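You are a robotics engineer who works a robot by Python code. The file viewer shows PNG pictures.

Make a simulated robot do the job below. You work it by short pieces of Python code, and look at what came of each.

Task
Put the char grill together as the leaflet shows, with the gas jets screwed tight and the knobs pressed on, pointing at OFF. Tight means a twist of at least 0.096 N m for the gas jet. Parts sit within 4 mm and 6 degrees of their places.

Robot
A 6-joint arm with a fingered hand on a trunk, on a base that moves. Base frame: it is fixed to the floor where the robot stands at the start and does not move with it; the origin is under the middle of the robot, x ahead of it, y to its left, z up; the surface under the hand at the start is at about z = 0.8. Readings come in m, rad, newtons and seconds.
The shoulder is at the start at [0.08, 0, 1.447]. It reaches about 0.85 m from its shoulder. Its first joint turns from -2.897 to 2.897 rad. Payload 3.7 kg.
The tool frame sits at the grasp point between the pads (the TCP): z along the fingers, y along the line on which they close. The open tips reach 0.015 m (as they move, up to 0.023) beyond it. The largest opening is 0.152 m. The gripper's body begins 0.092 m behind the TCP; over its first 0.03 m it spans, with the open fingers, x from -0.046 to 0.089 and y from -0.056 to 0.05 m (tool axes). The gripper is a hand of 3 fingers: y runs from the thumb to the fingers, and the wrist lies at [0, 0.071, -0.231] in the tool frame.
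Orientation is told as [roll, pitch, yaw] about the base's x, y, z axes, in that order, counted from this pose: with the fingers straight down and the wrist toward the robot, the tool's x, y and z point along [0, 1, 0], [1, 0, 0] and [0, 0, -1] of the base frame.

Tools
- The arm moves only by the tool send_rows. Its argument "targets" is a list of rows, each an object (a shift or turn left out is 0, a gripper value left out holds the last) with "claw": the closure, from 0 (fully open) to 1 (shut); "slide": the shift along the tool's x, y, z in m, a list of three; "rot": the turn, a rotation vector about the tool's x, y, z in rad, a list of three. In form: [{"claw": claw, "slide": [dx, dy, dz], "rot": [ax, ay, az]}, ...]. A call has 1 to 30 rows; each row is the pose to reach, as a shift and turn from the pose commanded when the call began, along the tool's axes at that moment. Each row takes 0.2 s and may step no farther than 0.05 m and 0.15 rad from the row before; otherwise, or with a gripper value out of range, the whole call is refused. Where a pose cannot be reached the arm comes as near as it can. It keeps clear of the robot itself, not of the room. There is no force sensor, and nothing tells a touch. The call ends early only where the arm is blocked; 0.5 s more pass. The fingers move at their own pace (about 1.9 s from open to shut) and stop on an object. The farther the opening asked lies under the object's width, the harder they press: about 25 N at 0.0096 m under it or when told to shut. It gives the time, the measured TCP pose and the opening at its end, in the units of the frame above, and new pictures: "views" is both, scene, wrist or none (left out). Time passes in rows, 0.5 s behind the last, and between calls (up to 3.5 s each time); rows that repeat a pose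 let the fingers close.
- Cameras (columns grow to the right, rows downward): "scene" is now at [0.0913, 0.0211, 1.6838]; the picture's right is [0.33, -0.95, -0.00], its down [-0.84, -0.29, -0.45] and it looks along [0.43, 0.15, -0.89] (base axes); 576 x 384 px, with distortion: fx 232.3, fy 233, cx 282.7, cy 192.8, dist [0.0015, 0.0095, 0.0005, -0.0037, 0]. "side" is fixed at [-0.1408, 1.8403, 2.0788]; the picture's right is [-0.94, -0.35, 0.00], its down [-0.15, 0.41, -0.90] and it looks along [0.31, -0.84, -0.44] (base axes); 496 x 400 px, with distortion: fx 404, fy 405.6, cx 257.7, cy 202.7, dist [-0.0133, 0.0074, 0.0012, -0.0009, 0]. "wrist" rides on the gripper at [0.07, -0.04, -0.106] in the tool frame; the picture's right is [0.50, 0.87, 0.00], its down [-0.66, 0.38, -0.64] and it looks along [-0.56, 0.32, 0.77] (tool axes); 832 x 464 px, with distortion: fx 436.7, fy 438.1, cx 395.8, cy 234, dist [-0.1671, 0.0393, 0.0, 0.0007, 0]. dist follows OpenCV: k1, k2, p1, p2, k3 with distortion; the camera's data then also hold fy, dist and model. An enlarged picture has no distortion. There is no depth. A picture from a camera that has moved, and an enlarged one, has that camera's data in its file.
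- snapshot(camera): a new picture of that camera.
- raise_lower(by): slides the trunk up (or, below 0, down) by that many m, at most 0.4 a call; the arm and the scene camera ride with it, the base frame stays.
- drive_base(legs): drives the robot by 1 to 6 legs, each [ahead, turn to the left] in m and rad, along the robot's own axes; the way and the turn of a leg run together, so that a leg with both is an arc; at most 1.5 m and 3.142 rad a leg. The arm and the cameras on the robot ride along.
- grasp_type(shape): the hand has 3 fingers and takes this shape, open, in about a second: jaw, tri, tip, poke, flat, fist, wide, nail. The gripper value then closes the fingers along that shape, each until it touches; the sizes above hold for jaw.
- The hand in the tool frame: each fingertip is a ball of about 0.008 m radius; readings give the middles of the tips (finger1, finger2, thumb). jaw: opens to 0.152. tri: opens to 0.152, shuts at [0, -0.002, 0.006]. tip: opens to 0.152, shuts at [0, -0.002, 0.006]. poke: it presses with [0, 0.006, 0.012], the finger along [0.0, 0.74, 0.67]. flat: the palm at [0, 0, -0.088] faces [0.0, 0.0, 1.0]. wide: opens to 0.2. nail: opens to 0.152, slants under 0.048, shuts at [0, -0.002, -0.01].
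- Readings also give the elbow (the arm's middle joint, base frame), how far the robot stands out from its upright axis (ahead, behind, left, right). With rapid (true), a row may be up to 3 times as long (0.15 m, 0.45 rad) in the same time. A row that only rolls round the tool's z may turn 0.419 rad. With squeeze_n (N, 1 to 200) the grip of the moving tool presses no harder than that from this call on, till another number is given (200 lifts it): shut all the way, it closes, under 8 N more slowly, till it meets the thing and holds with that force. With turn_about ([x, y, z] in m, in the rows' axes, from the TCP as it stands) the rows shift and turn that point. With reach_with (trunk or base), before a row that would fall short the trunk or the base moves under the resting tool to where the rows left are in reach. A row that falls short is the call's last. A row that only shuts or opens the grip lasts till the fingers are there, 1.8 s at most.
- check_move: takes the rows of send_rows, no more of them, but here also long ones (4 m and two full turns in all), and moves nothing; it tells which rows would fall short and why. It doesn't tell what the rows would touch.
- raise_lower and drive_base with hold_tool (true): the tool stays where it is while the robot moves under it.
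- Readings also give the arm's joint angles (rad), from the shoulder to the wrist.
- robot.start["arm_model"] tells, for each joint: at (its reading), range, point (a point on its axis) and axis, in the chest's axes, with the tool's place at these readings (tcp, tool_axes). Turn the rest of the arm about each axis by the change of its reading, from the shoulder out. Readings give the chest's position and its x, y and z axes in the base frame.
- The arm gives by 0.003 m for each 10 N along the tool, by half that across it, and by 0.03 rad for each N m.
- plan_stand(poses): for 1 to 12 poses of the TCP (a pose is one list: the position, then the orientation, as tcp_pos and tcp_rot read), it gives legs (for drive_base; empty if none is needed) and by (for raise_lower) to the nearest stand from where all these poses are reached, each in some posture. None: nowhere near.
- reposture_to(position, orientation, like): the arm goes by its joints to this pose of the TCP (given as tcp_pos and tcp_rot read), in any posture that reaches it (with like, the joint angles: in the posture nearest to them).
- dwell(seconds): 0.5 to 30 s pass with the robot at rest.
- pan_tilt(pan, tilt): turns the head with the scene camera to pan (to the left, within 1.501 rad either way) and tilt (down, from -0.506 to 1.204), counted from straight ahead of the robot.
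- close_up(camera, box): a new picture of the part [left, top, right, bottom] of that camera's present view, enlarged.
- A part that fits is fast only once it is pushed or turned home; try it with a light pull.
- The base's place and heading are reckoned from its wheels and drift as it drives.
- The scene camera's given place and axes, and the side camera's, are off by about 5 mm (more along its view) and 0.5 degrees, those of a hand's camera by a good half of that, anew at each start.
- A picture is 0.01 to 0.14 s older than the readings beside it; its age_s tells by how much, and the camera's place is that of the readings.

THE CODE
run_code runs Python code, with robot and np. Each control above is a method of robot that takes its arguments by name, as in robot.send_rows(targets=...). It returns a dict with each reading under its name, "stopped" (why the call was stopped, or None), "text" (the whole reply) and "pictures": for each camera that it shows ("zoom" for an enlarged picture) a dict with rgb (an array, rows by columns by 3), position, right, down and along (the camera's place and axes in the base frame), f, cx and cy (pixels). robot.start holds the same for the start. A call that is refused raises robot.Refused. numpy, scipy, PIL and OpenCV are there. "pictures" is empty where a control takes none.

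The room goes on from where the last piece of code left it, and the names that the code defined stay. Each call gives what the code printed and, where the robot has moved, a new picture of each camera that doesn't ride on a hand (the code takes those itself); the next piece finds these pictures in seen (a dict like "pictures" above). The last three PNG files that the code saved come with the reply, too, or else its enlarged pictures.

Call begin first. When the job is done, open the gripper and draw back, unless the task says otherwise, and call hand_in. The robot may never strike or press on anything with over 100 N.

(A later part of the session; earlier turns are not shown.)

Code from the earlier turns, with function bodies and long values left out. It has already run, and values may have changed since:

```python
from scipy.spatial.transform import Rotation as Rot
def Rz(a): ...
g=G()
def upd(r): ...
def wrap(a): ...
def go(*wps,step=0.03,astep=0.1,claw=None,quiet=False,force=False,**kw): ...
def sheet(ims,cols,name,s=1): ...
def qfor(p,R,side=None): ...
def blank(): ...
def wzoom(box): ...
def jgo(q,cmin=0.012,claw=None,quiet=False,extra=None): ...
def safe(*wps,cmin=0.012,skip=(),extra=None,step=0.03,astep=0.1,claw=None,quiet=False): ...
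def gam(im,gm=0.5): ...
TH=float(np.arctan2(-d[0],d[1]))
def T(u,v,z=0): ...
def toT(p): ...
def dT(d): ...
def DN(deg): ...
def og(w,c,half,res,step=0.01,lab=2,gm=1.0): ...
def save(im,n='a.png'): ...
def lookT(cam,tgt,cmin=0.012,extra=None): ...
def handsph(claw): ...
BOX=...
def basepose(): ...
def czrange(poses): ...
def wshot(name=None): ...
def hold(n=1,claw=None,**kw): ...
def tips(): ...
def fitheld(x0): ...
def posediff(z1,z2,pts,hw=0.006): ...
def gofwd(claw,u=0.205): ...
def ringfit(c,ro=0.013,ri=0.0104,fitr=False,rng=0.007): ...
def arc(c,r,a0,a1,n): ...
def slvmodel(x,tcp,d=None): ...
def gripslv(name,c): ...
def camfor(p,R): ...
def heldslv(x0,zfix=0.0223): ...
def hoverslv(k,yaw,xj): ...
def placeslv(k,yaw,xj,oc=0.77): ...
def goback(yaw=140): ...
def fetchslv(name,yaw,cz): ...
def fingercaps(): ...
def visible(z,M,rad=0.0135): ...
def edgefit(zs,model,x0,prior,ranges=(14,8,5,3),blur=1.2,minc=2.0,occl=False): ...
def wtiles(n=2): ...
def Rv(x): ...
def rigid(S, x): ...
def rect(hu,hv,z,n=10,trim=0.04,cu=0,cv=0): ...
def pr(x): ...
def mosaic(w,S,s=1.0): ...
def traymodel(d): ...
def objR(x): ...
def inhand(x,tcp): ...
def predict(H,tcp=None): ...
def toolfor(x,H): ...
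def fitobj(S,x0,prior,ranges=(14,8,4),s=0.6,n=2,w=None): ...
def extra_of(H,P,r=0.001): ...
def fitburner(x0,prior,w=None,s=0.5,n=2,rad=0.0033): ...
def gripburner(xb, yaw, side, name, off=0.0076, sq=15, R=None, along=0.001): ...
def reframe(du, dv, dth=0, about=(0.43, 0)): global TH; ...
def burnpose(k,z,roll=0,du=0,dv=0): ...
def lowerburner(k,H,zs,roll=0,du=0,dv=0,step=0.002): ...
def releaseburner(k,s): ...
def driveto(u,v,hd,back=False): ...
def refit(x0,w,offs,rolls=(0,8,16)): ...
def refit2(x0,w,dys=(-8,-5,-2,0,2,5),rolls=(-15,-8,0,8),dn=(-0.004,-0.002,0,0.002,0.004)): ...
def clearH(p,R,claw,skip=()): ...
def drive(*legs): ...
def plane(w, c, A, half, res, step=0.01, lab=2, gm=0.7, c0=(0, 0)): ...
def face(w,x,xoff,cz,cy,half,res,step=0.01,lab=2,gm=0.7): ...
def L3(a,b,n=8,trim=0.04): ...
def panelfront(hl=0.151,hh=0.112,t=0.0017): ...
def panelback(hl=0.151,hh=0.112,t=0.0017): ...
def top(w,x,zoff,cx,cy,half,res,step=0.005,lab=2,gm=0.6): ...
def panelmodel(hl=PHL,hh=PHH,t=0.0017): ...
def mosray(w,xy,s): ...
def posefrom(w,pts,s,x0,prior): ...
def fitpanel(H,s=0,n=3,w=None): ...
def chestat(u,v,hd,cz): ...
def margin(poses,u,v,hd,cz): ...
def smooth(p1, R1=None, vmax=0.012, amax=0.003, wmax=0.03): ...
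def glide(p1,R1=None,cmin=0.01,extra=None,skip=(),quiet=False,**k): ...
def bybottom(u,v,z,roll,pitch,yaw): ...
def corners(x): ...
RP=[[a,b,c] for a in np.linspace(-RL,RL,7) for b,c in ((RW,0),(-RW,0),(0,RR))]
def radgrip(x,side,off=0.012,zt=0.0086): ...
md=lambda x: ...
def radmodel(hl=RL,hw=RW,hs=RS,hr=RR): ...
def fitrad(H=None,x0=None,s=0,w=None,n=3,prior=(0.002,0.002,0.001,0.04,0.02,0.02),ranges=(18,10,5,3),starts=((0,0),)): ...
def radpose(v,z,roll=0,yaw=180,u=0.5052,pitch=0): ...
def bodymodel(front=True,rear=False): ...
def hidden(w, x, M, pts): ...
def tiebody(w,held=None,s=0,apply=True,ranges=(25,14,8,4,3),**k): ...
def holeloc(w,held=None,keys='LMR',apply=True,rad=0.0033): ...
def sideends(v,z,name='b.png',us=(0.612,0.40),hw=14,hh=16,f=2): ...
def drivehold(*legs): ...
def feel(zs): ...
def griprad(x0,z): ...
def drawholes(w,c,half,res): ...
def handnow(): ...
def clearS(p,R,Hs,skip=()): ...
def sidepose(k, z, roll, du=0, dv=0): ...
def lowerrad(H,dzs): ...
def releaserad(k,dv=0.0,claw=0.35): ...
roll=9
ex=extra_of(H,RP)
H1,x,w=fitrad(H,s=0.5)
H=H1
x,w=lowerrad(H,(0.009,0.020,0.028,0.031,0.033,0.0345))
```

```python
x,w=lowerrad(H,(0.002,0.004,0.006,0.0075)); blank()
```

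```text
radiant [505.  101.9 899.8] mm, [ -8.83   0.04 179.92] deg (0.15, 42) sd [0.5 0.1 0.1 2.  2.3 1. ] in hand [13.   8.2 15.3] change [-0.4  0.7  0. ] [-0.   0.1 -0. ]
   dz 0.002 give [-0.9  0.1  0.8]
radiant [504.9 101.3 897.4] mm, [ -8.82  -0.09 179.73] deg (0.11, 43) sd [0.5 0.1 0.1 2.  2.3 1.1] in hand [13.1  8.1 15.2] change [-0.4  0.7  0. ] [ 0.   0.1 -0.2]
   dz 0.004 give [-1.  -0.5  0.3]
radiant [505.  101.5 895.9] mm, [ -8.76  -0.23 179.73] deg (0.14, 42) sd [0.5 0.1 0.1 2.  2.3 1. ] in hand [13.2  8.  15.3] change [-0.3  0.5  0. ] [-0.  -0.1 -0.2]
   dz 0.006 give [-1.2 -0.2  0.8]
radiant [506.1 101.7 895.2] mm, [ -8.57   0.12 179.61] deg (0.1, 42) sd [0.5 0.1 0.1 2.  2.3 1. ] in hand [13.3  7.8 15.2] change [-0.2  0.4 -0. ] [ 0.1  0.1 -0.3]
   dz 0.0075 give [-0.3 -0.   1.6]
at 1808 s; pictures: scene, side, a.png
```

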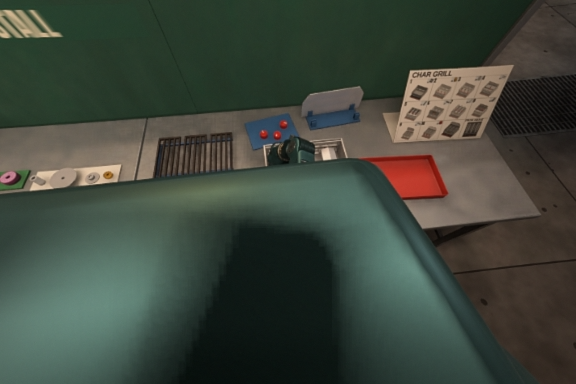

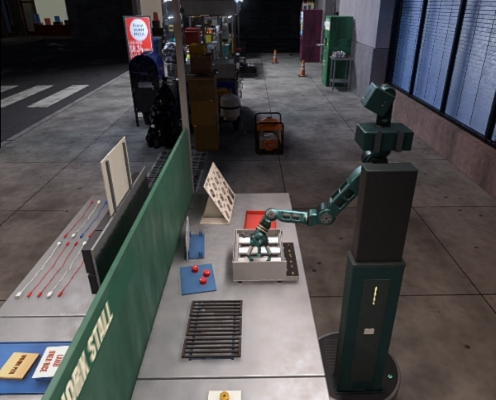

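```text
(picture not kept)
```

```python
x,w=releaserad('L',-0.004,0.44)
safe((T(0.50,0.05,1.05),DN(-145)),cmin=0.008); hold(1,0.0)
lookT((0.50,0.0,1.22),(0.485,0.0,0.9))
B2=wtiles(4); print(toT(B2['position']),g.r['joint angles'])
xb_=tiebody(B2,None,s=0,apply=False,ranges=(14,8,4,3),front=True,rear=True)
save(og(B2,(0.505,0,0.9015),(0.14,0.165),0.0002),'a.png')
```

```text
tips [[43.4, 25.0, 6.1], [-44.9, 26.1, 5.4], [0.2, -50.7, 6.3]] circle c [-1.1  0.2] r 50.9 w 85.8
radiant [505.2 103.2 888.8] mm, [ -0.39  -0.06 179.91] deg (0.03, 51) sd [0.4 0.1 0.3 2.6 3.5 1.6] in hand [-2.6  0.5 83.7] 
at T [0.4993 0.0501 1.0481] yaw -145.2 d [-0.7  0.1 -1.9] da [ 5. -3. -3.] w 0.0853 cz 1.4374
at T [ 0.4982 -0.0036  1.087 ] yaw -141.6 d [-1.4 -0.8  0.4] da [2. 1. 1.] w 0.1515 cz 1.4377
[ 0.4973 -0.0016  1.2177] [-1.304, 0.243, 0.0, 1.991, 0.426, -1.175, 2.138]
body [500.8   0.8 899.8] mm, [-0.01  0.07 -0.16] deg (0.54, 221) sd [0.  0.  0.  0.7 1.  0.3]
at 1817 s; pictures: scene, side, a.png
```

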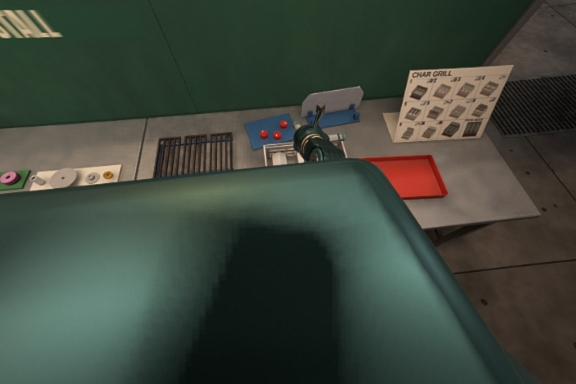

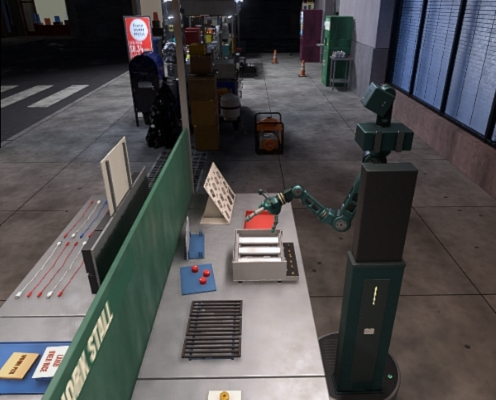

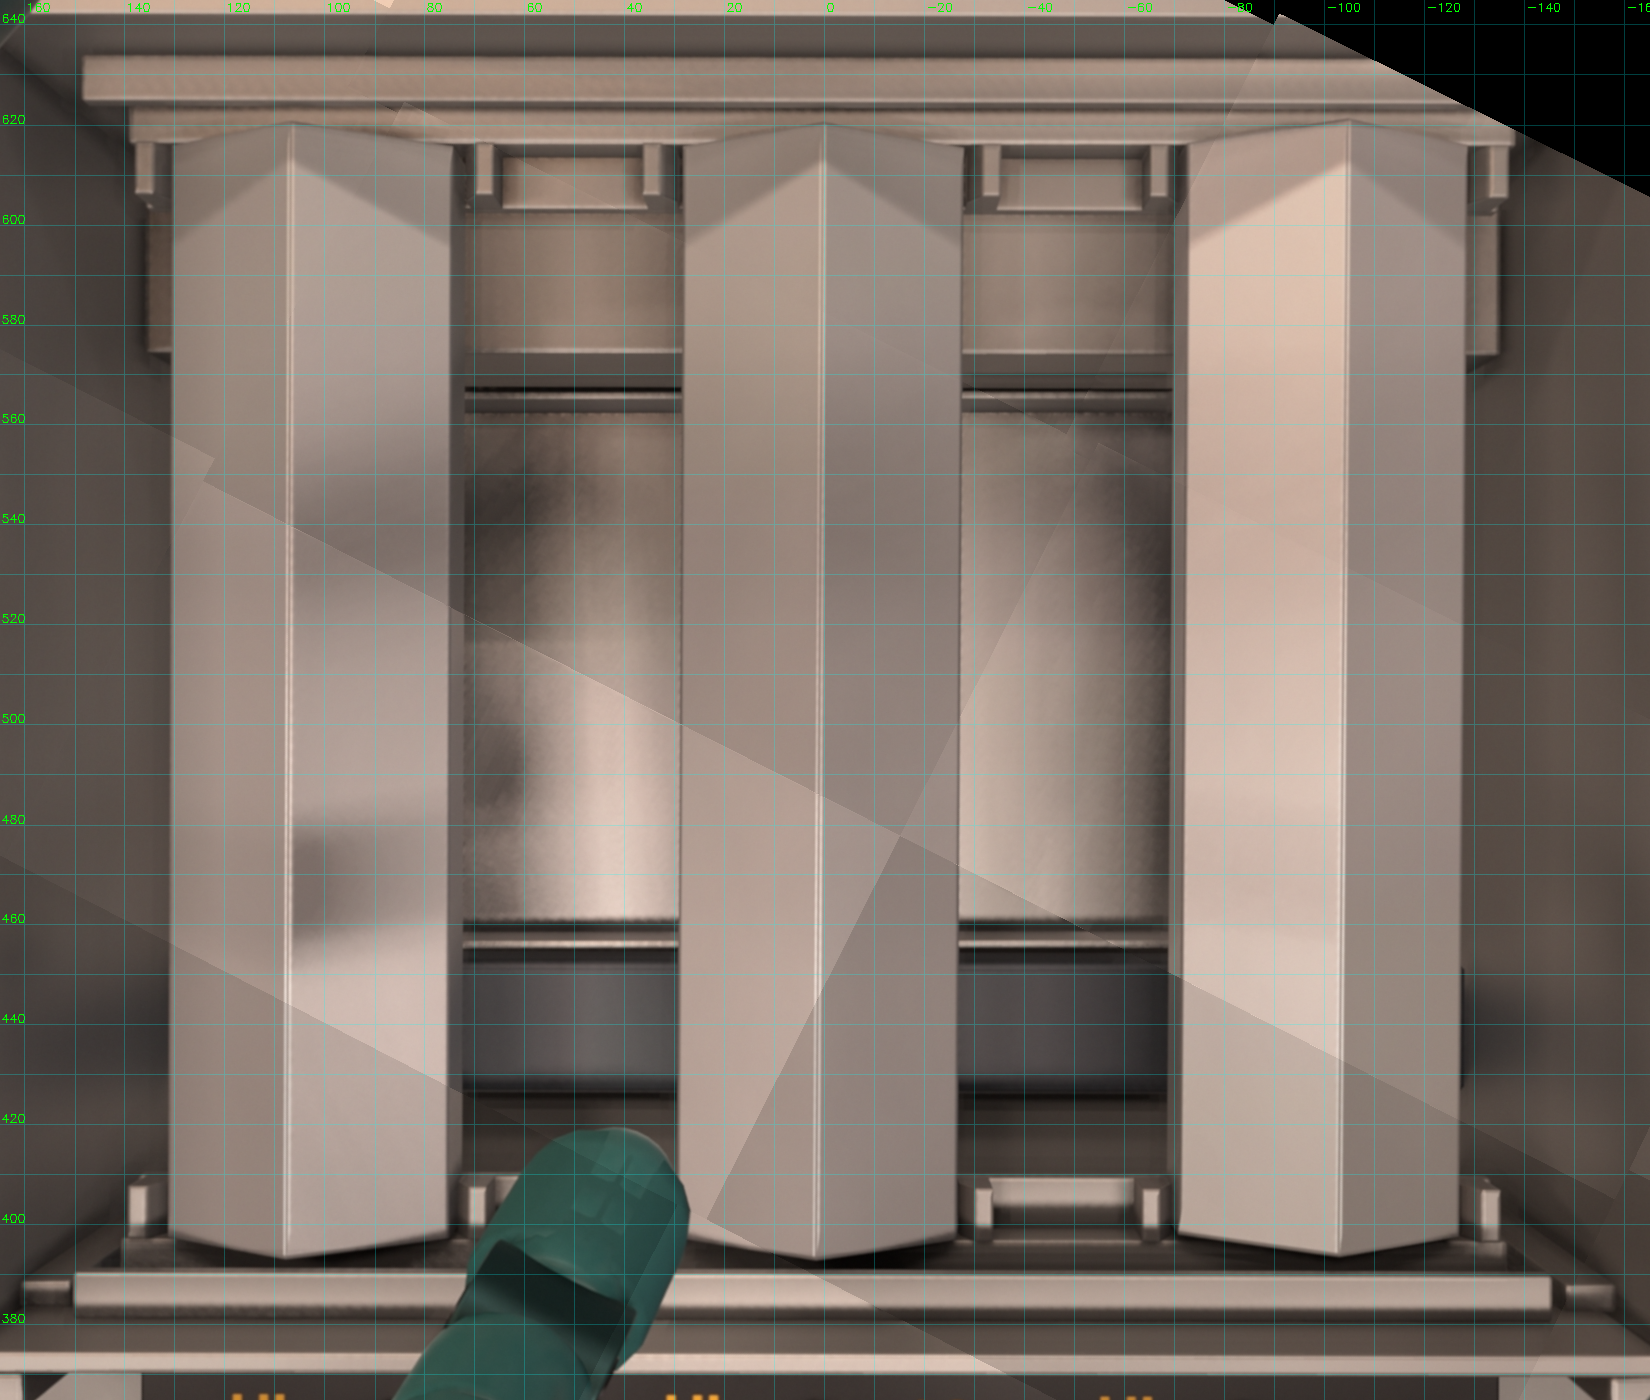

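```python
reframe(xb_[0]-0.5,xb_[1],np.degrees(xb_[5]),about=(0.5,0))
lookT((0.55,0.42,1.12),(0.69,0.46,0.82))
G1=wtiles(4); print(toT(G1['position']),g.r['joint angles'])
save(G1['rgb'],'b.png')
save(og(G1,(0.70,0.475,0.83),(0.145,0.185),0.00023,gm=0.6),'a.png')
```

```text
at T [0.6104 0.4379 1.0029] yaw -85.6 d [-1.1  0.1  0. ] da [ 1. -2.  6.] w 0.1515 cz 1.4378
[0.5504 0.4175 1.1169] [-2.005, 0.695, 0.0, 0.482, 2.211, -0.574, -0.089]
at 1824 s; pictures: scene, side, b.png, a.png
```

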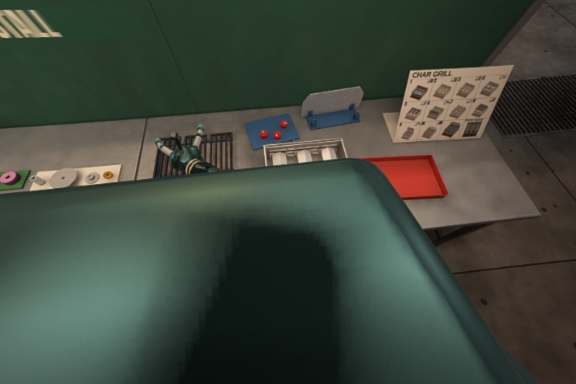

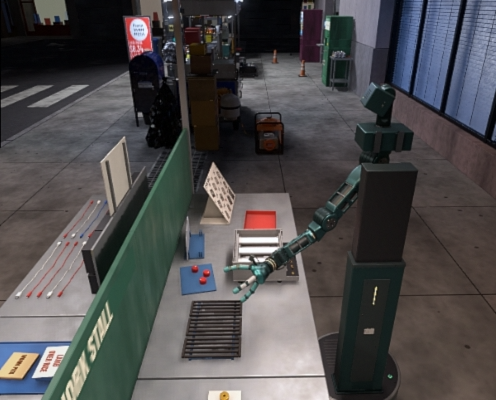

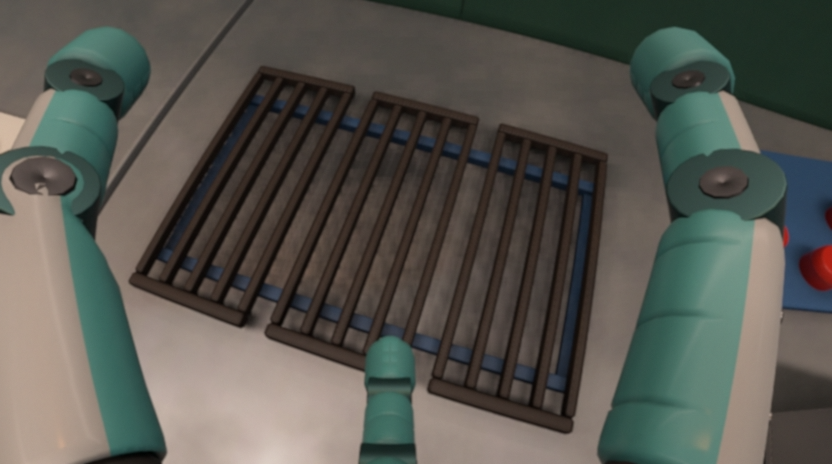

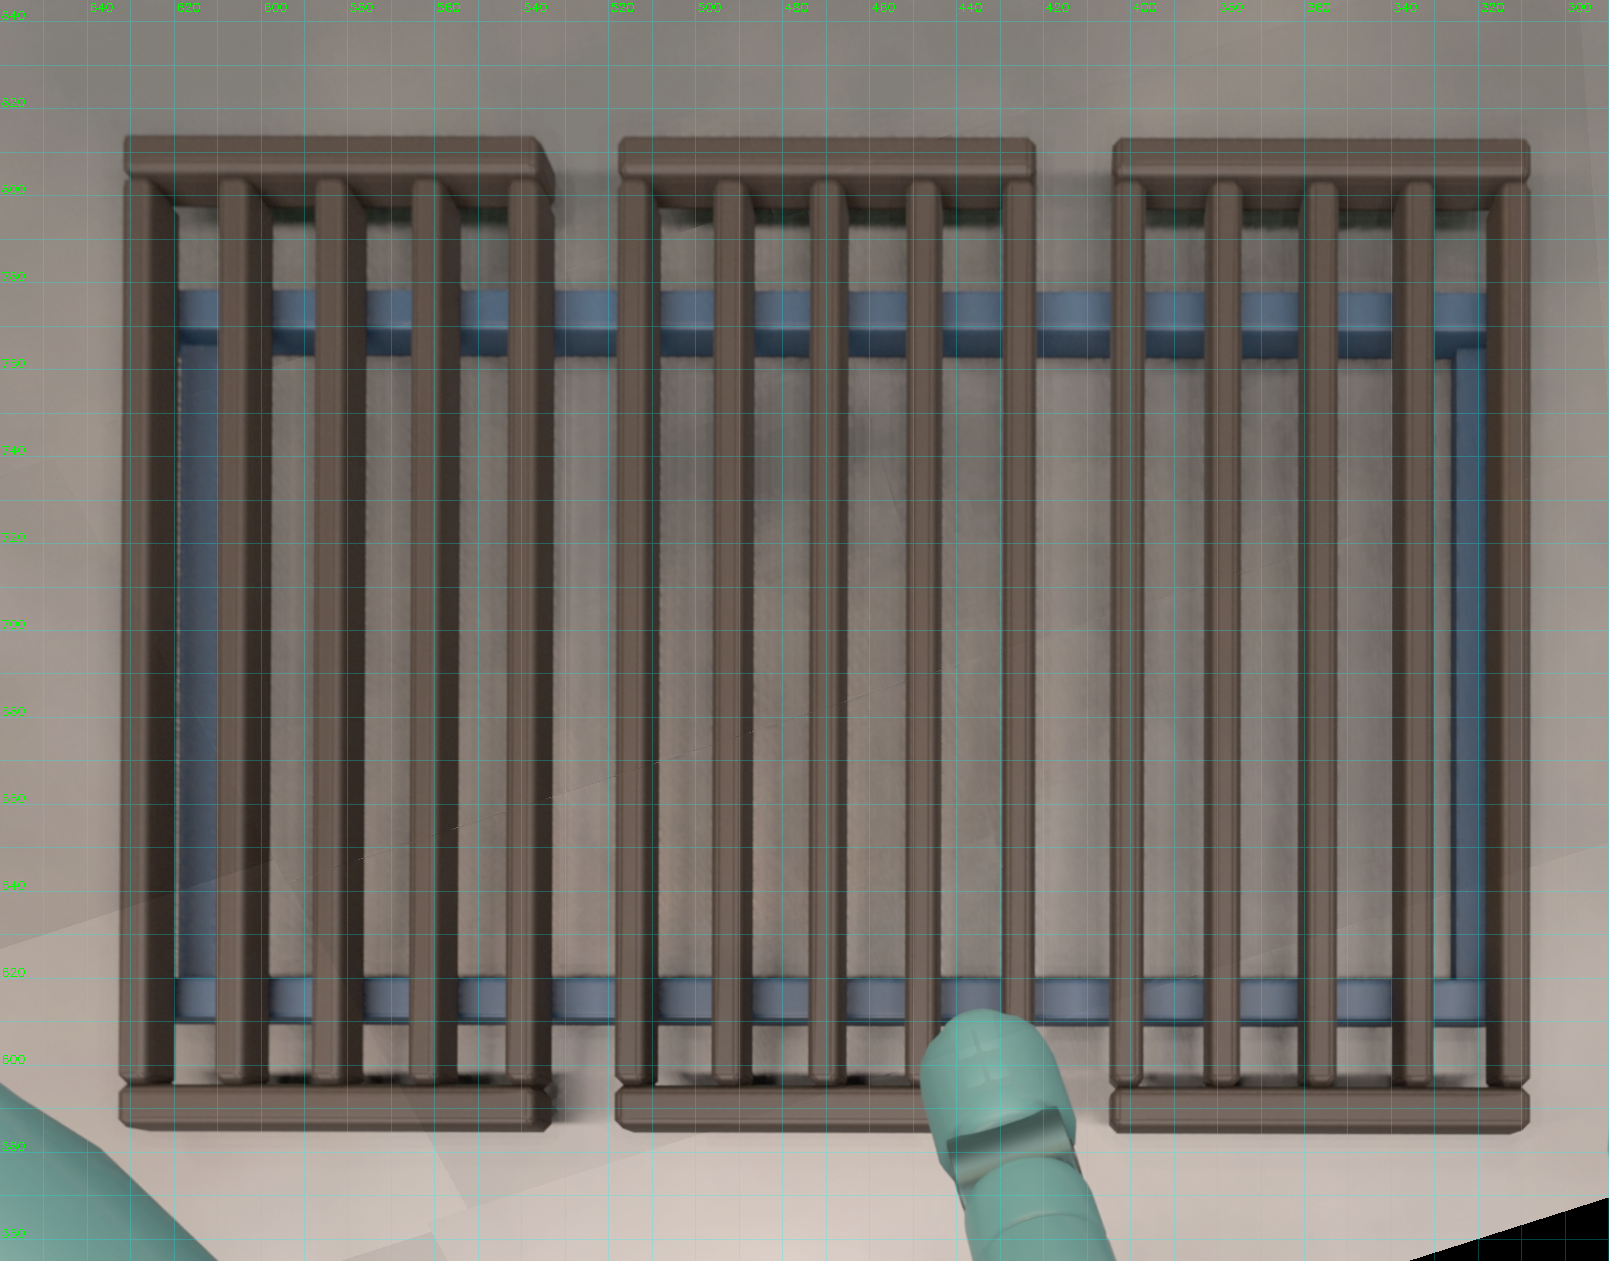

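```python
for ub in (0.14,0.19):
  for yw,off in ((-150,0.013),(-90,-0.013)):
    for nm,(u,v,zs) in dict(g1=(0.705,0.353,(0.825,0.9)),g2=(0.705,0.471,(0.825,0.9)),g3=(0.705,0.59,(0.825,0.9)),seat=(0.506,0,(0.935,1.0))).items():
        P=[(T(u,v+off,z),DN(yw)) for z in zs]; out=[]
        for vb in ((0.2,0.3,0.4) if nm!='seat' else (-0.3,-0.2,-0.1,0,0.1,0.2,0.3)):
            ms=[(margin(P,ub,vb,-90,cz)[0],cz) for cz in (1.2,1.25,1.3,1.35,1.4,1.44,1.48)]; out.append((vb,)+max(ms))
        print(ub,yw,nm,out)
blank()
```

```text
0.14 -150 g1 [(0.2, 0.0, 1.3), (0.3, 0.21, 1.35), (0.4, 0.39, 1.35)]
0.14 -150 g2 [(0.2, -1, 1.48), (0.3, -1, 1.48), (0.4, 0.17, 1.35)]
0.14 -150 g3 [(0.2, -1, 1.48), (0.3, -1, 1.48), (0.4, -1, 1.48)]
0.14 -150 seat [(-0.3, 0.23, 1.48), (-0.2, 0.03, 1.48), (-0.1, -1, 1.48), (0, 0.17, 1.48), (0.1, 0.44, 1.48), (0.2, 0.43, 1.48), (0.3, 0.37, 1.48)]
0.14 -90 g1 [(0.2, 0.18, 1.2), (0.3, 0.24, 1.25), (0.4, 0.18, 1.25)]
0.14 -90 g2 [(0.2, -1, 1.48), (0.3, -1, 1.48), (0.4, 0.21, 1.2)]
0.14 -90 g3 [(0.2, -1, 1.48), (0.3, -1, 1.48), (0.4, -1, 1.48)]
0.14 -90 seat [(-0.3, 0.61, 1.48), (-0.2, 0.46, 1.48), (-0.1, 0.28, 1.48), (0, 0.11, 1.48), (0.1, -1, 1.48), (0.2, -1, 1.48), (0.3, -1, 1.48)]
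0.19 -150 g1 [(0.2, -1, 1.48), (0.3, 0.19, 1.4), (0.4, 0.4, 1.4)]
0.19 -150 g2 [(0.2, -1, 1.48), (0.3, -1, 1.48), (0.4, 0.15, 1.4)]
0.19 -150 g3 [(0.2, -1, 1.48), (0.3, -1, 1.48), (0.4, -1, 1.48)]
0.19 -150 seat [(-0.3, 0.29, 1.48), (-0.2, 0.11, 1.48), (-0.1, -1, 1.48), (0, 0.13, 1.48), (0.1, 0.43, 1.48), (0.2, 0.37, 1.48), (0.3, 0.28, 1.48)]
0.19 -90 g1 [(0.2, 0.41, 1.3), (0.3, 0.32, 1.35), (0.4, 0.24, 1.35)]
0.19 -90 g2 [(0.2, 0.28, 1.2), (0.3, 0.35, 1.3), (0.4, 0.29, 1.35)]
0.19 -90 g3 [(0.2, -1, 1.48), (0.3, -0.02, 1.2), (0.4, 0.36, 1.25)]
0.19 -90 seat [(-0.3, 0.54, 1.48), (-0.2, 0.44, 1.48), (-0.1, 0.26, 1.48), (0, 0.07, 1.48), (0.1, -1, 1.48), (0.2, -1, 1.48), (0.3, -1, 1.48)]
at 1824 s; pictures: a.png
```

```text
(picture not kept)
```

```python
BOX['grates']=([0.585,0.30,0.8],[0.825,0.645,0.822])
jgo(qfor(T(0.47,0.2,1.05),DN(-140)),claw=0.4)
drive([-(0.39-basepose()[0][1]),0])
drivehold([0,np.radians(-basepose()[1])])
upd(robot.pan_tilt(pan=-0.3,tilt=1.1))
drive([0.19-basepose()[0][0],0])
for nm,(u,v,zs) in dict(g1=(0.705,0.353,(0.825,0.9)),g2=(0.705,0.471,(0.825,0.9)),L=(0.506,0.102,(0.935,1.0)),M=(0.506,0,(0.935,1.0)),R=(0.506,-0.102,(0.935,1.0))).items():
    cr=czrange([(T(u,v+0.013,z),DN(-150)) for z in zs]); print(nm,cr[:1],max(cr,key=lambda t:t[1]) if cr else None,cr[-1:])
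```

```text
at T [0.4692 0.1991 1.0513] yaw -140.2 d [-1.  -1.   1.2] da [ 8. -1. -4.] w 0.0913 cz 1.4385
base (array([-0.0121,  0.3882]), np.float64(-89.34400658917724)) stopped None tcp [0.4672 0.4032 1.0502]
base (array([-0.0156,  0.3866]), np.float64(0.839550364414343)) stopped None tcp [0.4659 0.4083 1.05  ] [0.096, 0.311, 0.0, 2.033, 0.489, -1.782, 2.599]
base (array([0.1856, 0.3936]), np.float64(0.38118412830968407)) stopped None tcp [0.6715 0.4107 1.05  ]
g1 [(1.2, 0.04)] (1.48, 0.66) [(1.48, 0.66)]
g2 [(1.18, 0.04)] (1.48, 0.33) [(1.48, 0.33)]
L [(1.46, 0.05)] (1.48, 0.1) [(1.48, 0.1)]
M [(1.44, 0.05)] (1.48, 0.15) [(1.48, 0.15)]
R [(1.36, 0.05)] (1.42, 0.18) [(1.42, 0.18)]
at 1853 s; pictures: scene, side
```

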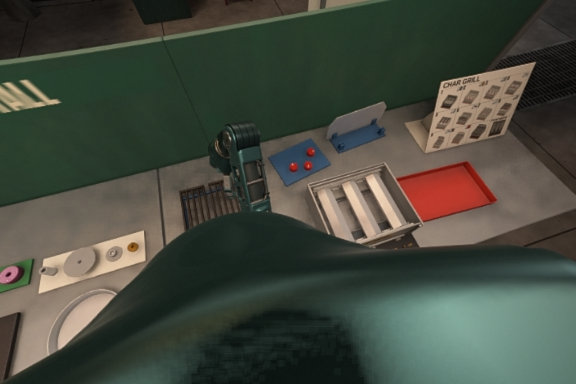

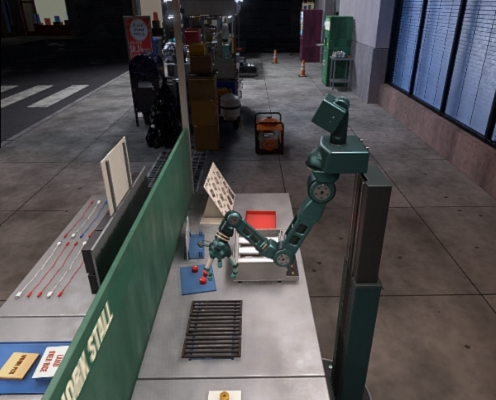

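```python
safe((T(0.76,0.40,0.93),DN(-150))); wshot(); G2=wtiles(3); print(toT(G2['position']))
safe((T(0.66,0.385,0.86),DN(-150))); wshot(); G3=wtiles(3); print(toT(G3['position']))
sheet([og(w_,(0.64,0.355,0.8195),(0.07,0.06),0.00015,0.005,2,0.5) for w_ in (G2,G3)],2,'a.png'); save(gam(G3['rgb'],0.6),'b.png')
```

```text
at T [0.7594 0.4014 0.9308] yaw -150.0 d [-0.6  1.4  0.8] da [2. 3. 1.] w 0.0913 cz 1.4385
[0.8259 0.3599 1.0354]
at T [0.6608 0.3854 0.86  ] yaw -150.0 d [0.8 0.4 0. ] da [ -4. -11.  -0.] w 0.0913 cz 1.4379
[0.7266 0.3443 0.9657]
at 1856 s; pictures: scene, side, a.png, b.png
```

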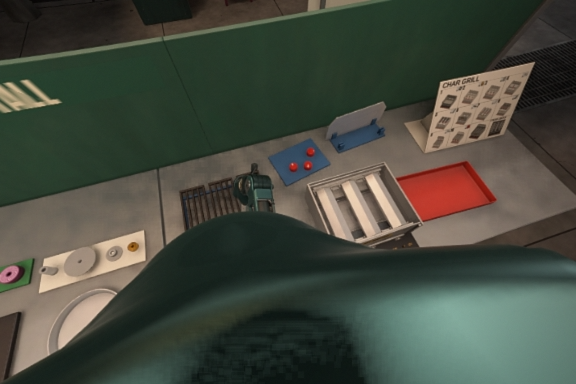

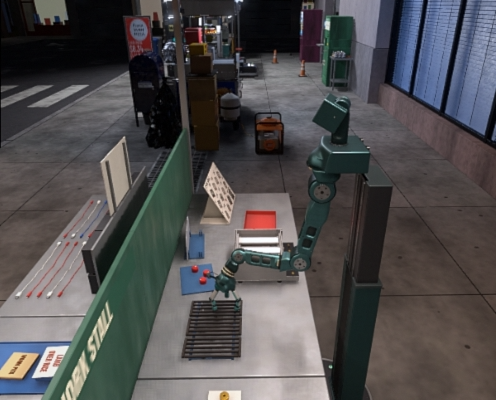

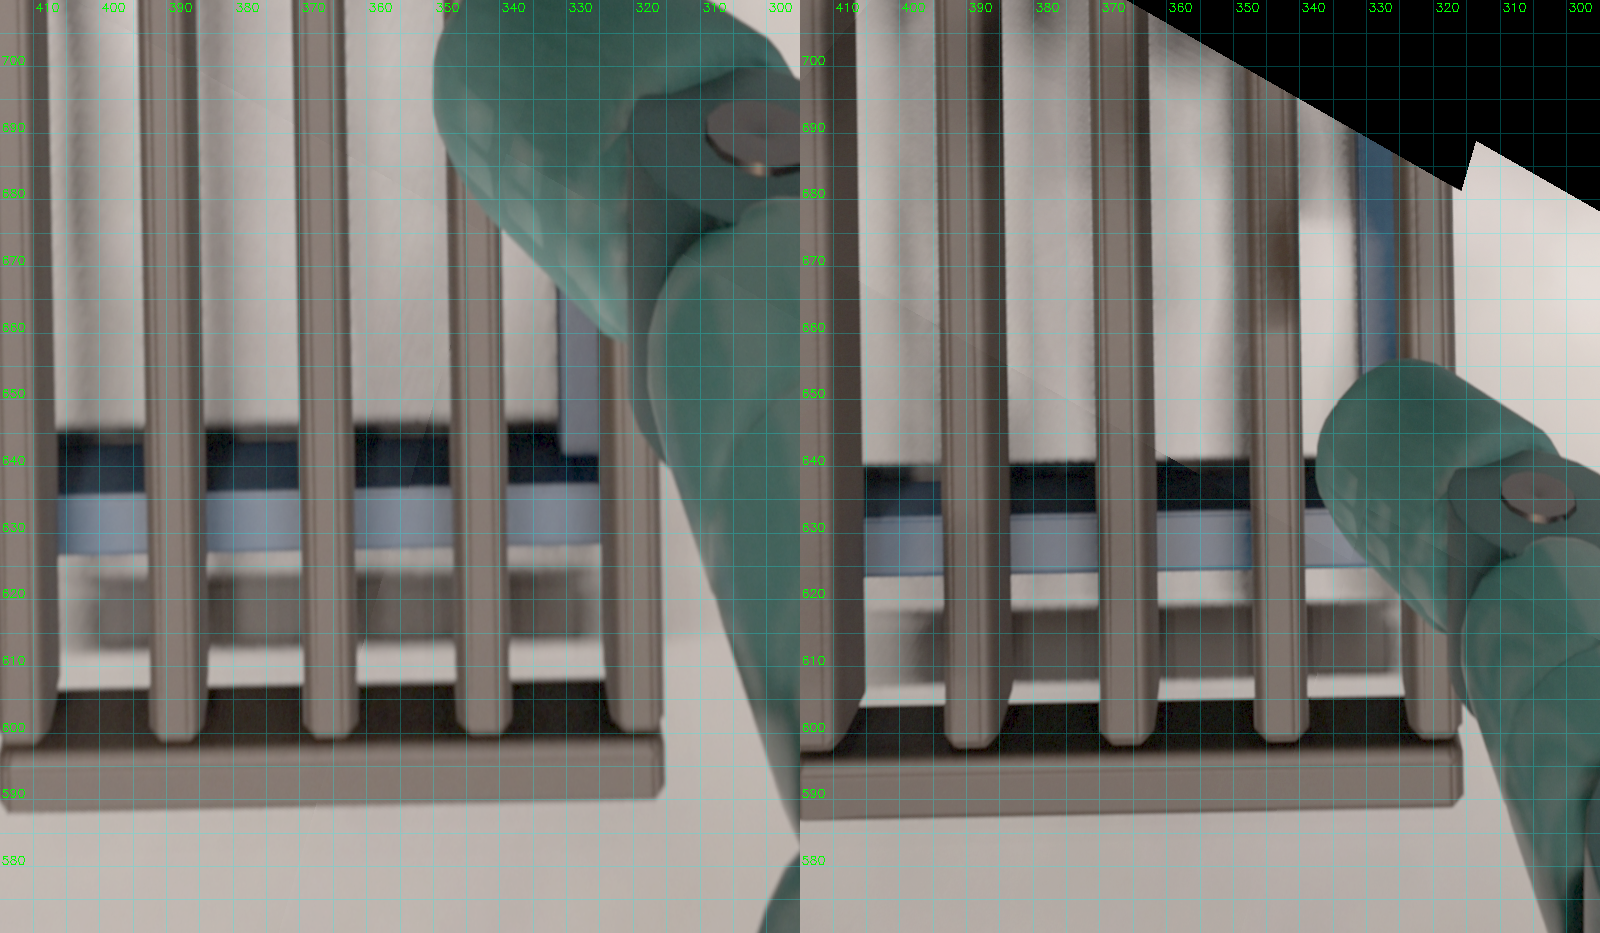

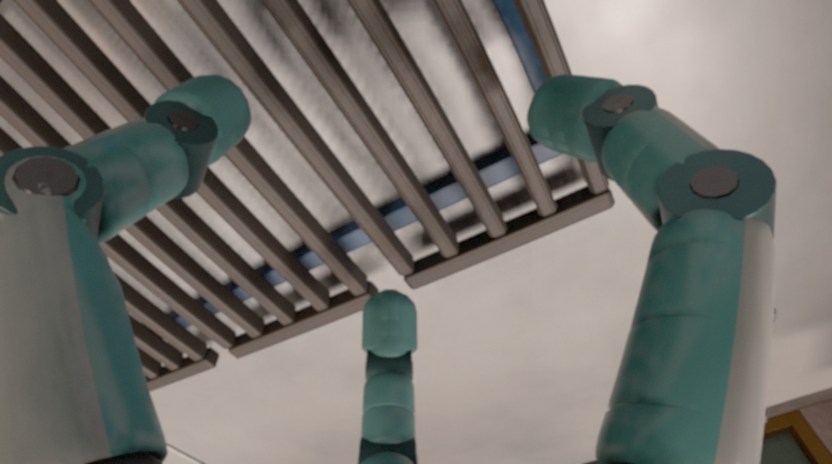

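```python
GP,GB,GH,GL,GE=0.02315,0.0041,0.0092,0.1178,0.0092
def sil(c,hw,hh,cam,r=0.0013):
    # the two outline points of a rounded box section (centre c, 2D) seen from cam
    C=np.array([[c[0]+a*(hw-r),c[1]+b*(hh-r)] for a in (1,-1) for b in (1,-1)]); d=np.array(c)-cam; d/=np.linalg.norm(d); n=np.array([-d[1],d[0]])
    ang=((C-cam)@n)/((C-cam)@d); out=[]
    for i,s in ((ang.argmax(),1),(ang.argmin(),-1)):
        v=C[i]-cam; v/=np.linalg.norm(v); out.append(C[i]+s*r*np.array([-v[1],v[0]]))
    return out
def gratemodel(x,w,gp=None,gb=None,gh=None,gl=None):
    gp=GP if gp is None else gp; gb=GB if gb is None else gb; gh=GH if gh is None else gh; gl=GL if gl is None else gl
    cam=objR(x).T@(w['position']-T(*x[:3])); S=[]
    for i in range(-2,3):
        for y,z in sil((i*gp,-gh/2),gb,gh/2,cam[1:]): S+=L3([gl-0.03,y,z],[-gl+0.03,y,z],12,0)
    for e in (1,-1):
        P=sil((e*(gl-GE/2),-gh/2),GE/2,gh/2,cam[[0,2]]); P.sort(key=lambda p:-e*p[0])
        S+=L3([P[0][0],0.046,P[0][1]],[P[0][0],-0.046,P[0][1]],14,0)
        for i in range(-2,2): S+=L3([P[1][0],(i+0.5)*gp+0.002,P[1][1]],[P[1][0],(i+0.5)*gp-0.002,P[1][1]],1,0)
    return S
GPts=[[a,b,c] for a in np.linspace(-GL,GL,7) for b in (-0.05,0,0.05) for c in (0,-GH)]
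for w_ in (G2,G3):
    x0=np.r_[0.7065,0.368,0.820,0,0,np.radians(1.2),GP,GB,GH]
    xx,q=edgefit(w_['tiles'],lambda x:rigid(gratemodel(x0[:6],w_,*x[6:]),x[:6]),x0,[0.002,0.002,0.00003,0.0003,0.0003,0.01,0.0005,0.0005,0.001],ranges=(12,6,3),occl=True); print(pr(xx[:6]),xx[6:]*1000,q)
mosaic(w_,rigid(gratemodel(xx[:6],w_,*xx[6:]),xx[:6]),0.6)
```

```text
[706.5 367.4 820. ] mm, [ 0.   -0.    1.08] deg [23.1951  3.8953 10.5032] (0.07, 106)
[705.4 367.8 820. ] mm, [0.   0.   0.93] deg [23.268   3.8861 10.7041] (0.41, 76)
at 1856 s; pictures: a.png
```

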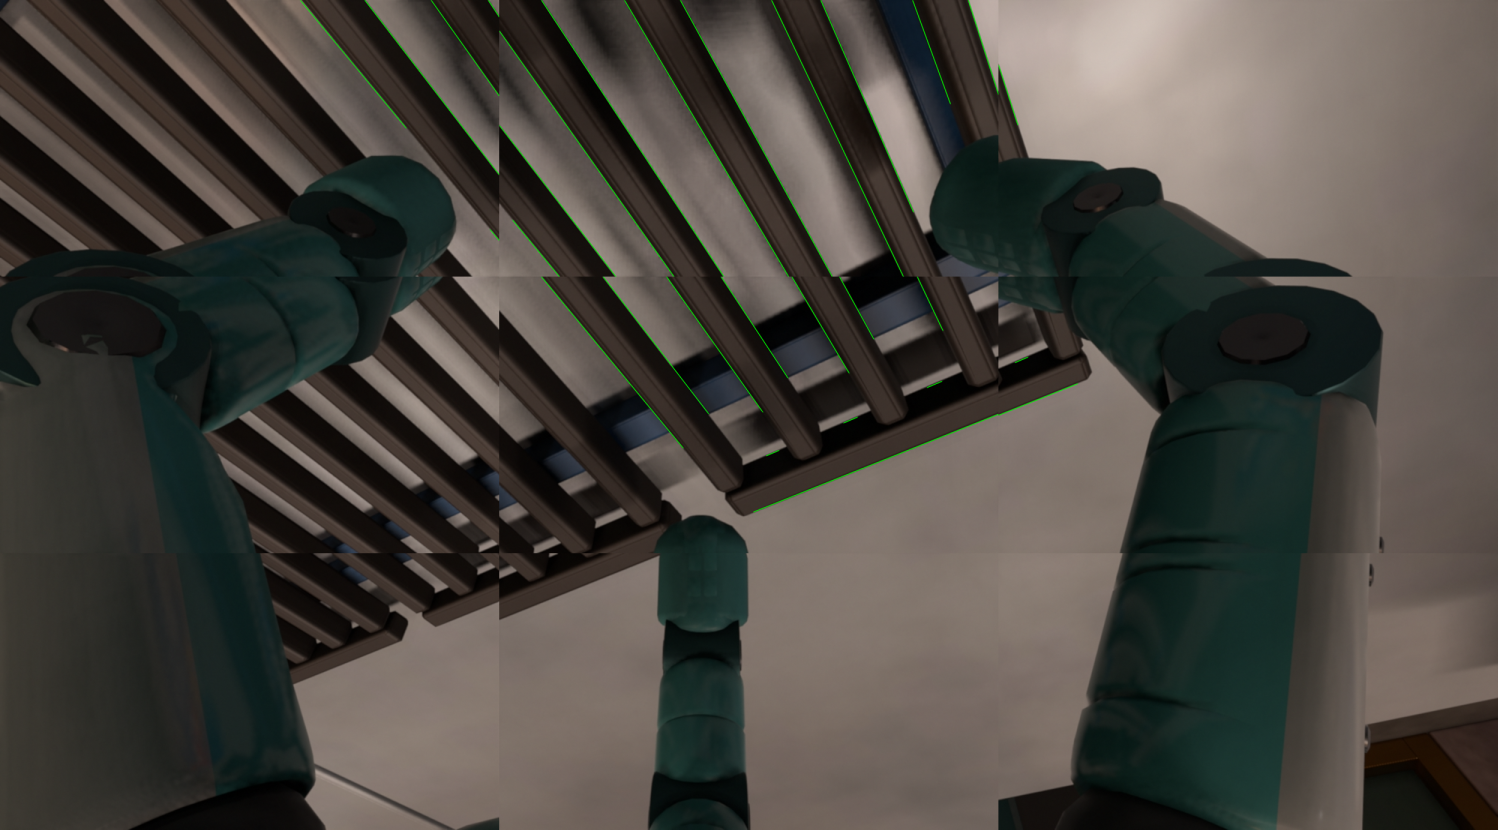

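```python
GP,GB,GH,GL=0.02313,0.00388,0.0105,0.1175
def fitgrate(H=None,x0=None,s=0,w=None,n=3,prior=(0.002,0.002,0.001,0.03,0.02,0.02),ranges=(14,8,4,3)):
    w=wtiles(n) if w is None else w; x0=predict(H,w['tcp']) if x0 is None else np.array(x0,float)
    S=gratemodel(x0,w); x,q=edgefit(w['tiles'],lambda x:rigid(S,x),x0,prior,ranges=ranges,occl=True)
    H2=inhand(x,w['tcp']); t=''
    if H is not None: t='change %s %s'%(((H2[0]-H[0])*1000).round(1),np.degrees(Rot.from_matrix(H[1].T@H2[1]).as_rotvec()).round(1))
    print('grate',pr(x),q,'in hand',(H2[0]*1000).round(1),t)
    if s: mosaic(w,rigid(S,x),s)
    return H2,x,w
def gapcheck(x,w):
    F=np.array(g.r['fingertips']); p,R=w['tcp']; Q=(p+F@R.T-T(*x[:3]))@objR(x); print('   tips in grate axes',(Q*1000).round(1).tolist()); return Q
def overgrate(x,yaw,side,z):
    y=np.degrees(wrap(2*x[5])/2); return T(x[0],x[1],z)+Rz(TH+np.radians(side+y))@[0.01157,0,0],DN(yaw+y)
xg=np.r_[0.706,0.3676,0.8207,0,0,np.radians(1.0)]
hold(3,0.4965)
safe(overgrate(xg,-150,90,0.842),cmin=0.004,step=0.015); wshot()
H,xg,w=fitgrate(x0=xg,s=0.5); Q=gapcheck(xg,w)
```

```text
at T [0.7067 0.3783 0.8427] yaw -149.3 d [ 0.9 -0.9  0.7] da [-1.  2. -6.] w 0.0773 cz 1.4371
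grate [705.4 368.8 821. ] mm, [ 0.02 -0.02  1.37] deg (0.43, 96) in hand [ 8.2  5.7 20.9] 
   tips in grate axes [[1.2, -36.0, 16.0], [-38.9, 33.5, 14.8], [41.8, 33.7, 15.2]]
at 1858 s; pictures: scene, side, a.png
```

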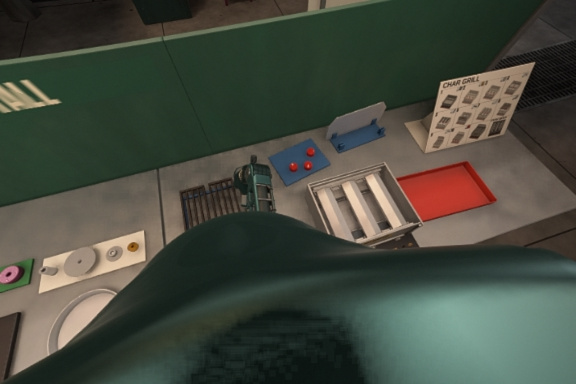

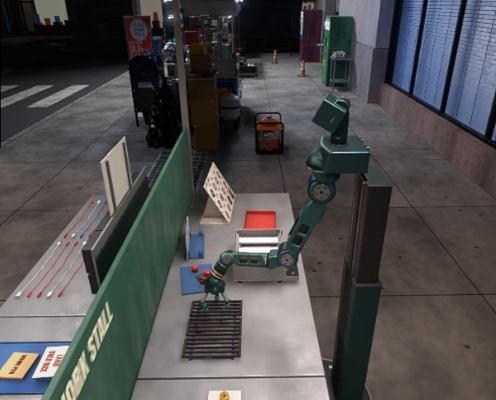

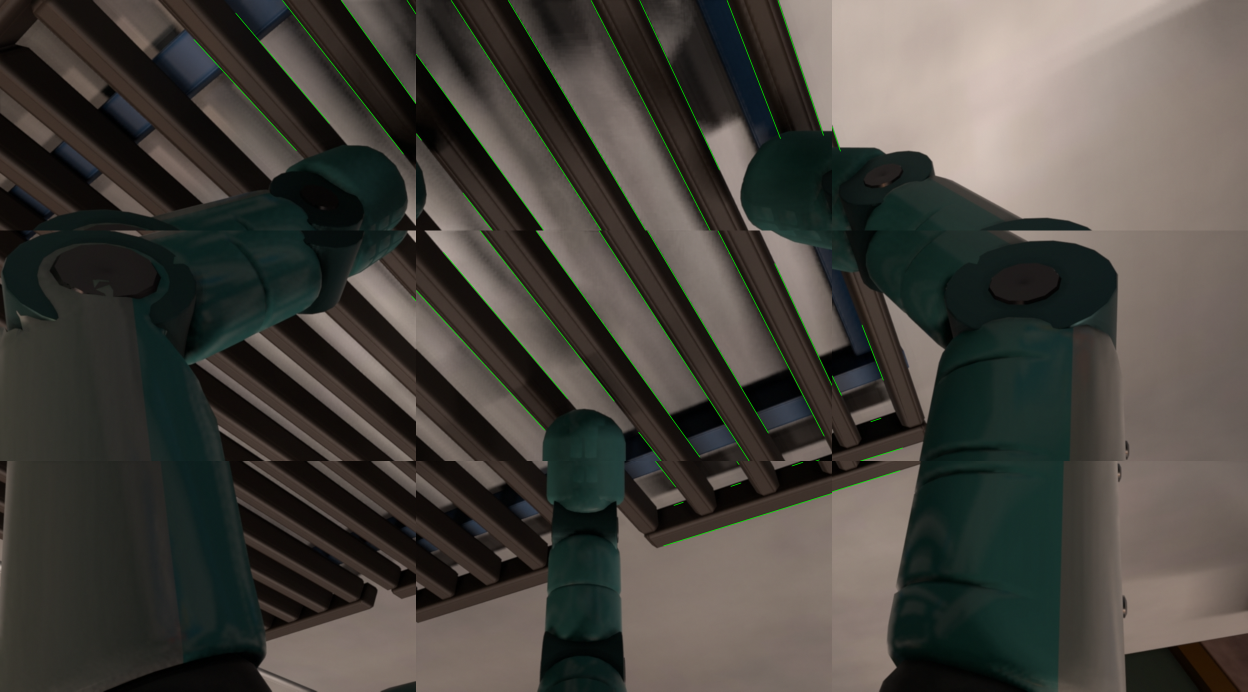

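```python
xg[2]=0.8207; xg[3:5]=0
p,R=overgrate(xg,-150,90,0.833); go((p,R),step=0.003,quiet=True); g.free=False
for zz in (0.830,0.828,0.826,0.824):
    p=g.p.copy(); p[2]=zz; go((p,None),step=0.0015,quiet=True)
    H,x,w=fitgrate(x0=xg); print('cmd',zz,'give %.1f'%((g.cp[2]-zz)*1000)); Q=gapcheck(x,w)
    if g.cp[2]-zz>0.003: break
z1=wzoom([440,50,660,200]); z2=wzoom([130,50,350,200]); z3=wzoom([290,220,490,360]); sheet([gam(z['rgb'],0.55) for z in (z2,z1,z3)],2,'a.png',0.8)
```

```text
grate [705.7 368.3 821.5] mm, [-0.09  0.05  1.15] deg (0.45, 91) in hand [10.2  4.8 10.4] 
cmd 0.83 give 1.9
   tips in grate axes [[-0.3, -34.7, 5.5], [-41.0, 34.4, 4.2], [39.1, 34.4, 4.7]]
grate [706.3 367.8 821.9] mm, [0.01 0.21 1.13] deg (0.44, 93) in hand [10.   5.1  9.3] 
cmd 0.828 give 3.2
   tips in grate axes [[-1.7, -33.7, 3.0], [-40.6, 34.5, 2.9], [39.4, 34.5, 3.6]]
at 1861 s; pictures: scene, side, a.png
```

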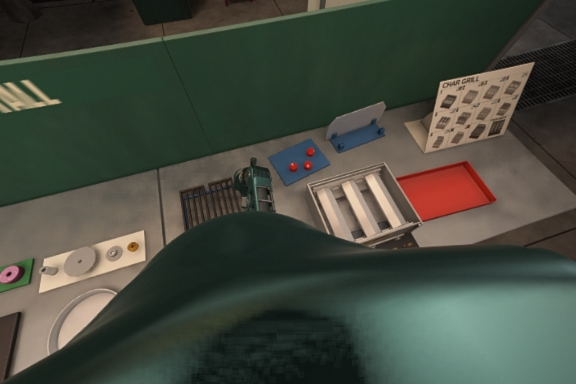

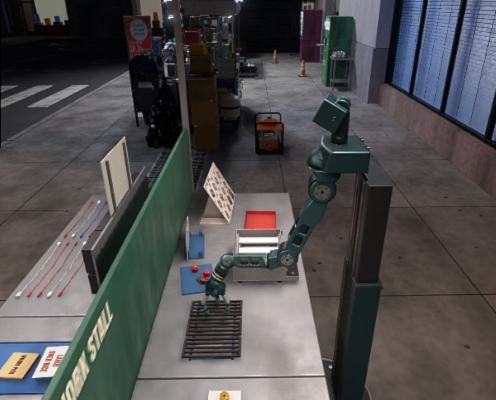

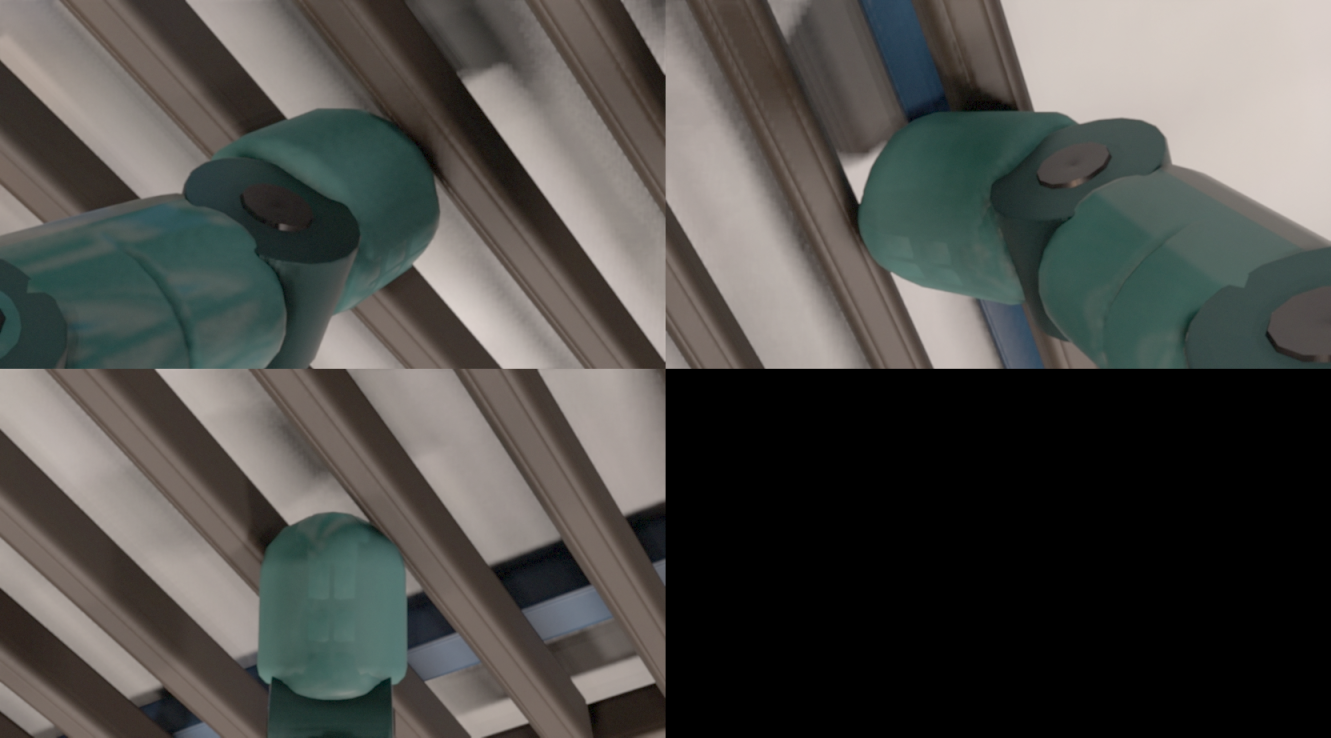

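```python
p=g.p.copy(); p[2]=0.8265; go((p,None),step=0.0015,quiet=True)
H,x,w=fitgrate(x0=xg); print('give %.1f'%((g.cp[2]-g.p[2])*1000)); Q=gapcheck(x,w)
hold(6,1.0,squeeze_n=15); hold(4); print(tips()); g.claw=0.55
H,x,w=fitgrate(x0=x); print('give %.1f'%((g.cp[2]-g.p[2])*1000)); Q=gapcheck(x,w)
for zz in (0.831,0.834,0.837):
    p=g.p.copy(); p[2]=zz; go((p,None),step=0.0015,quiet=True)
    H,x,w=fitgrate(x0=x+[0,0,0.001,0,0,0],prior=(0.002,0.002,0.003,0.05,0.03,0.02)); print('cmd',zz,'give %.1f'%((g.cp[2]-zz)*1000),tips()); Q=gapcheck(x,w)
mosaic(w,rigid(gratemodel(x,w),x),0.5)
```

```text
grate [706.4 367.8 821.2] mm, [-0.05  0.03  1.1 ] deg (0.43, 94) in hand [9.7 5.8 8.8] 
give 3.5
   tips in grate axes [[0.4, -33.3, 2.3], [-40.0, 34.3, 2.4], [40.1, 34.8, 3.2]]
tips [[41.2, 24.1, 5.3], [-28.3, 15.3, 5.5], [-0.1, -28.7, 4.4]] circle c [8.  7.5] r 37.1 w 59.5
grate [706.8 366.  820.8] mm, [-0.    0.2   1.61] deg (0.41, 86) in hand [14.1  7.5  9.1] 
give 3.5
   tips in grate axes [[-0.9, -31.8, 3.6], [-27.8, 32.9, 3.5], [24.3, 30.3, 5.1]]
grate [714.7 365.2 821.9] mm, [0.45 2.85 1.86] deg (0.89, 73) in hand [18.2 -0.1 12. ] 
cmd 0.831 give 2.8 tips [[37.5, 22.4, 5.5], [-25.7, 13.9, 3.8], [0.2, -28.4, 2.7]] circle c [7.6 5.2] r 34.4 w 55.7
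   tips in grate axes [[-10.4, -27.8, 6.2], [-34.4, 31.3, 5.9], [15.1, 29.8, 9.8]]
grate [721.7 364.2 823.7] mm, [0.83 4.05 1.71] deg (0.84, 66) in hand [23.  -5.6  9.8] 
cmd 0.834 give -0.6 tips [[37.9, 22.5, 6.3], [-24.4, 14.1, 4.6], [-0.6, -26.5, 3.6]] circle c [8.4 6.1] r 33.8 w 55.2
   tips in grate axes [[-17.2, -26.9, 2.8], [-41.0, 31.3, 1.7], [5.9, 31.0, 6.1]]
grate [727.5 363.7 825.7] mm, [0.64 5.36 2.72] deg (1.3, 67) in hand [ 26.3 -11.5   9.1] 
cmd 0.837 give -2.2 tips [[37.9, 22.5, 6.3], [-24.5, 13.8, 4.1], [0.3, -23.1, 1.2]] circle c [8.  8.9] r 32.9 w 53.1
   tips in grate axes [[-24.4, -26.5, 0.7], [-46.8, 32.4, 0.2], [-3.0, 28.4, 7.4]]
at 1867 s; pictures: scene, side, a.png
```

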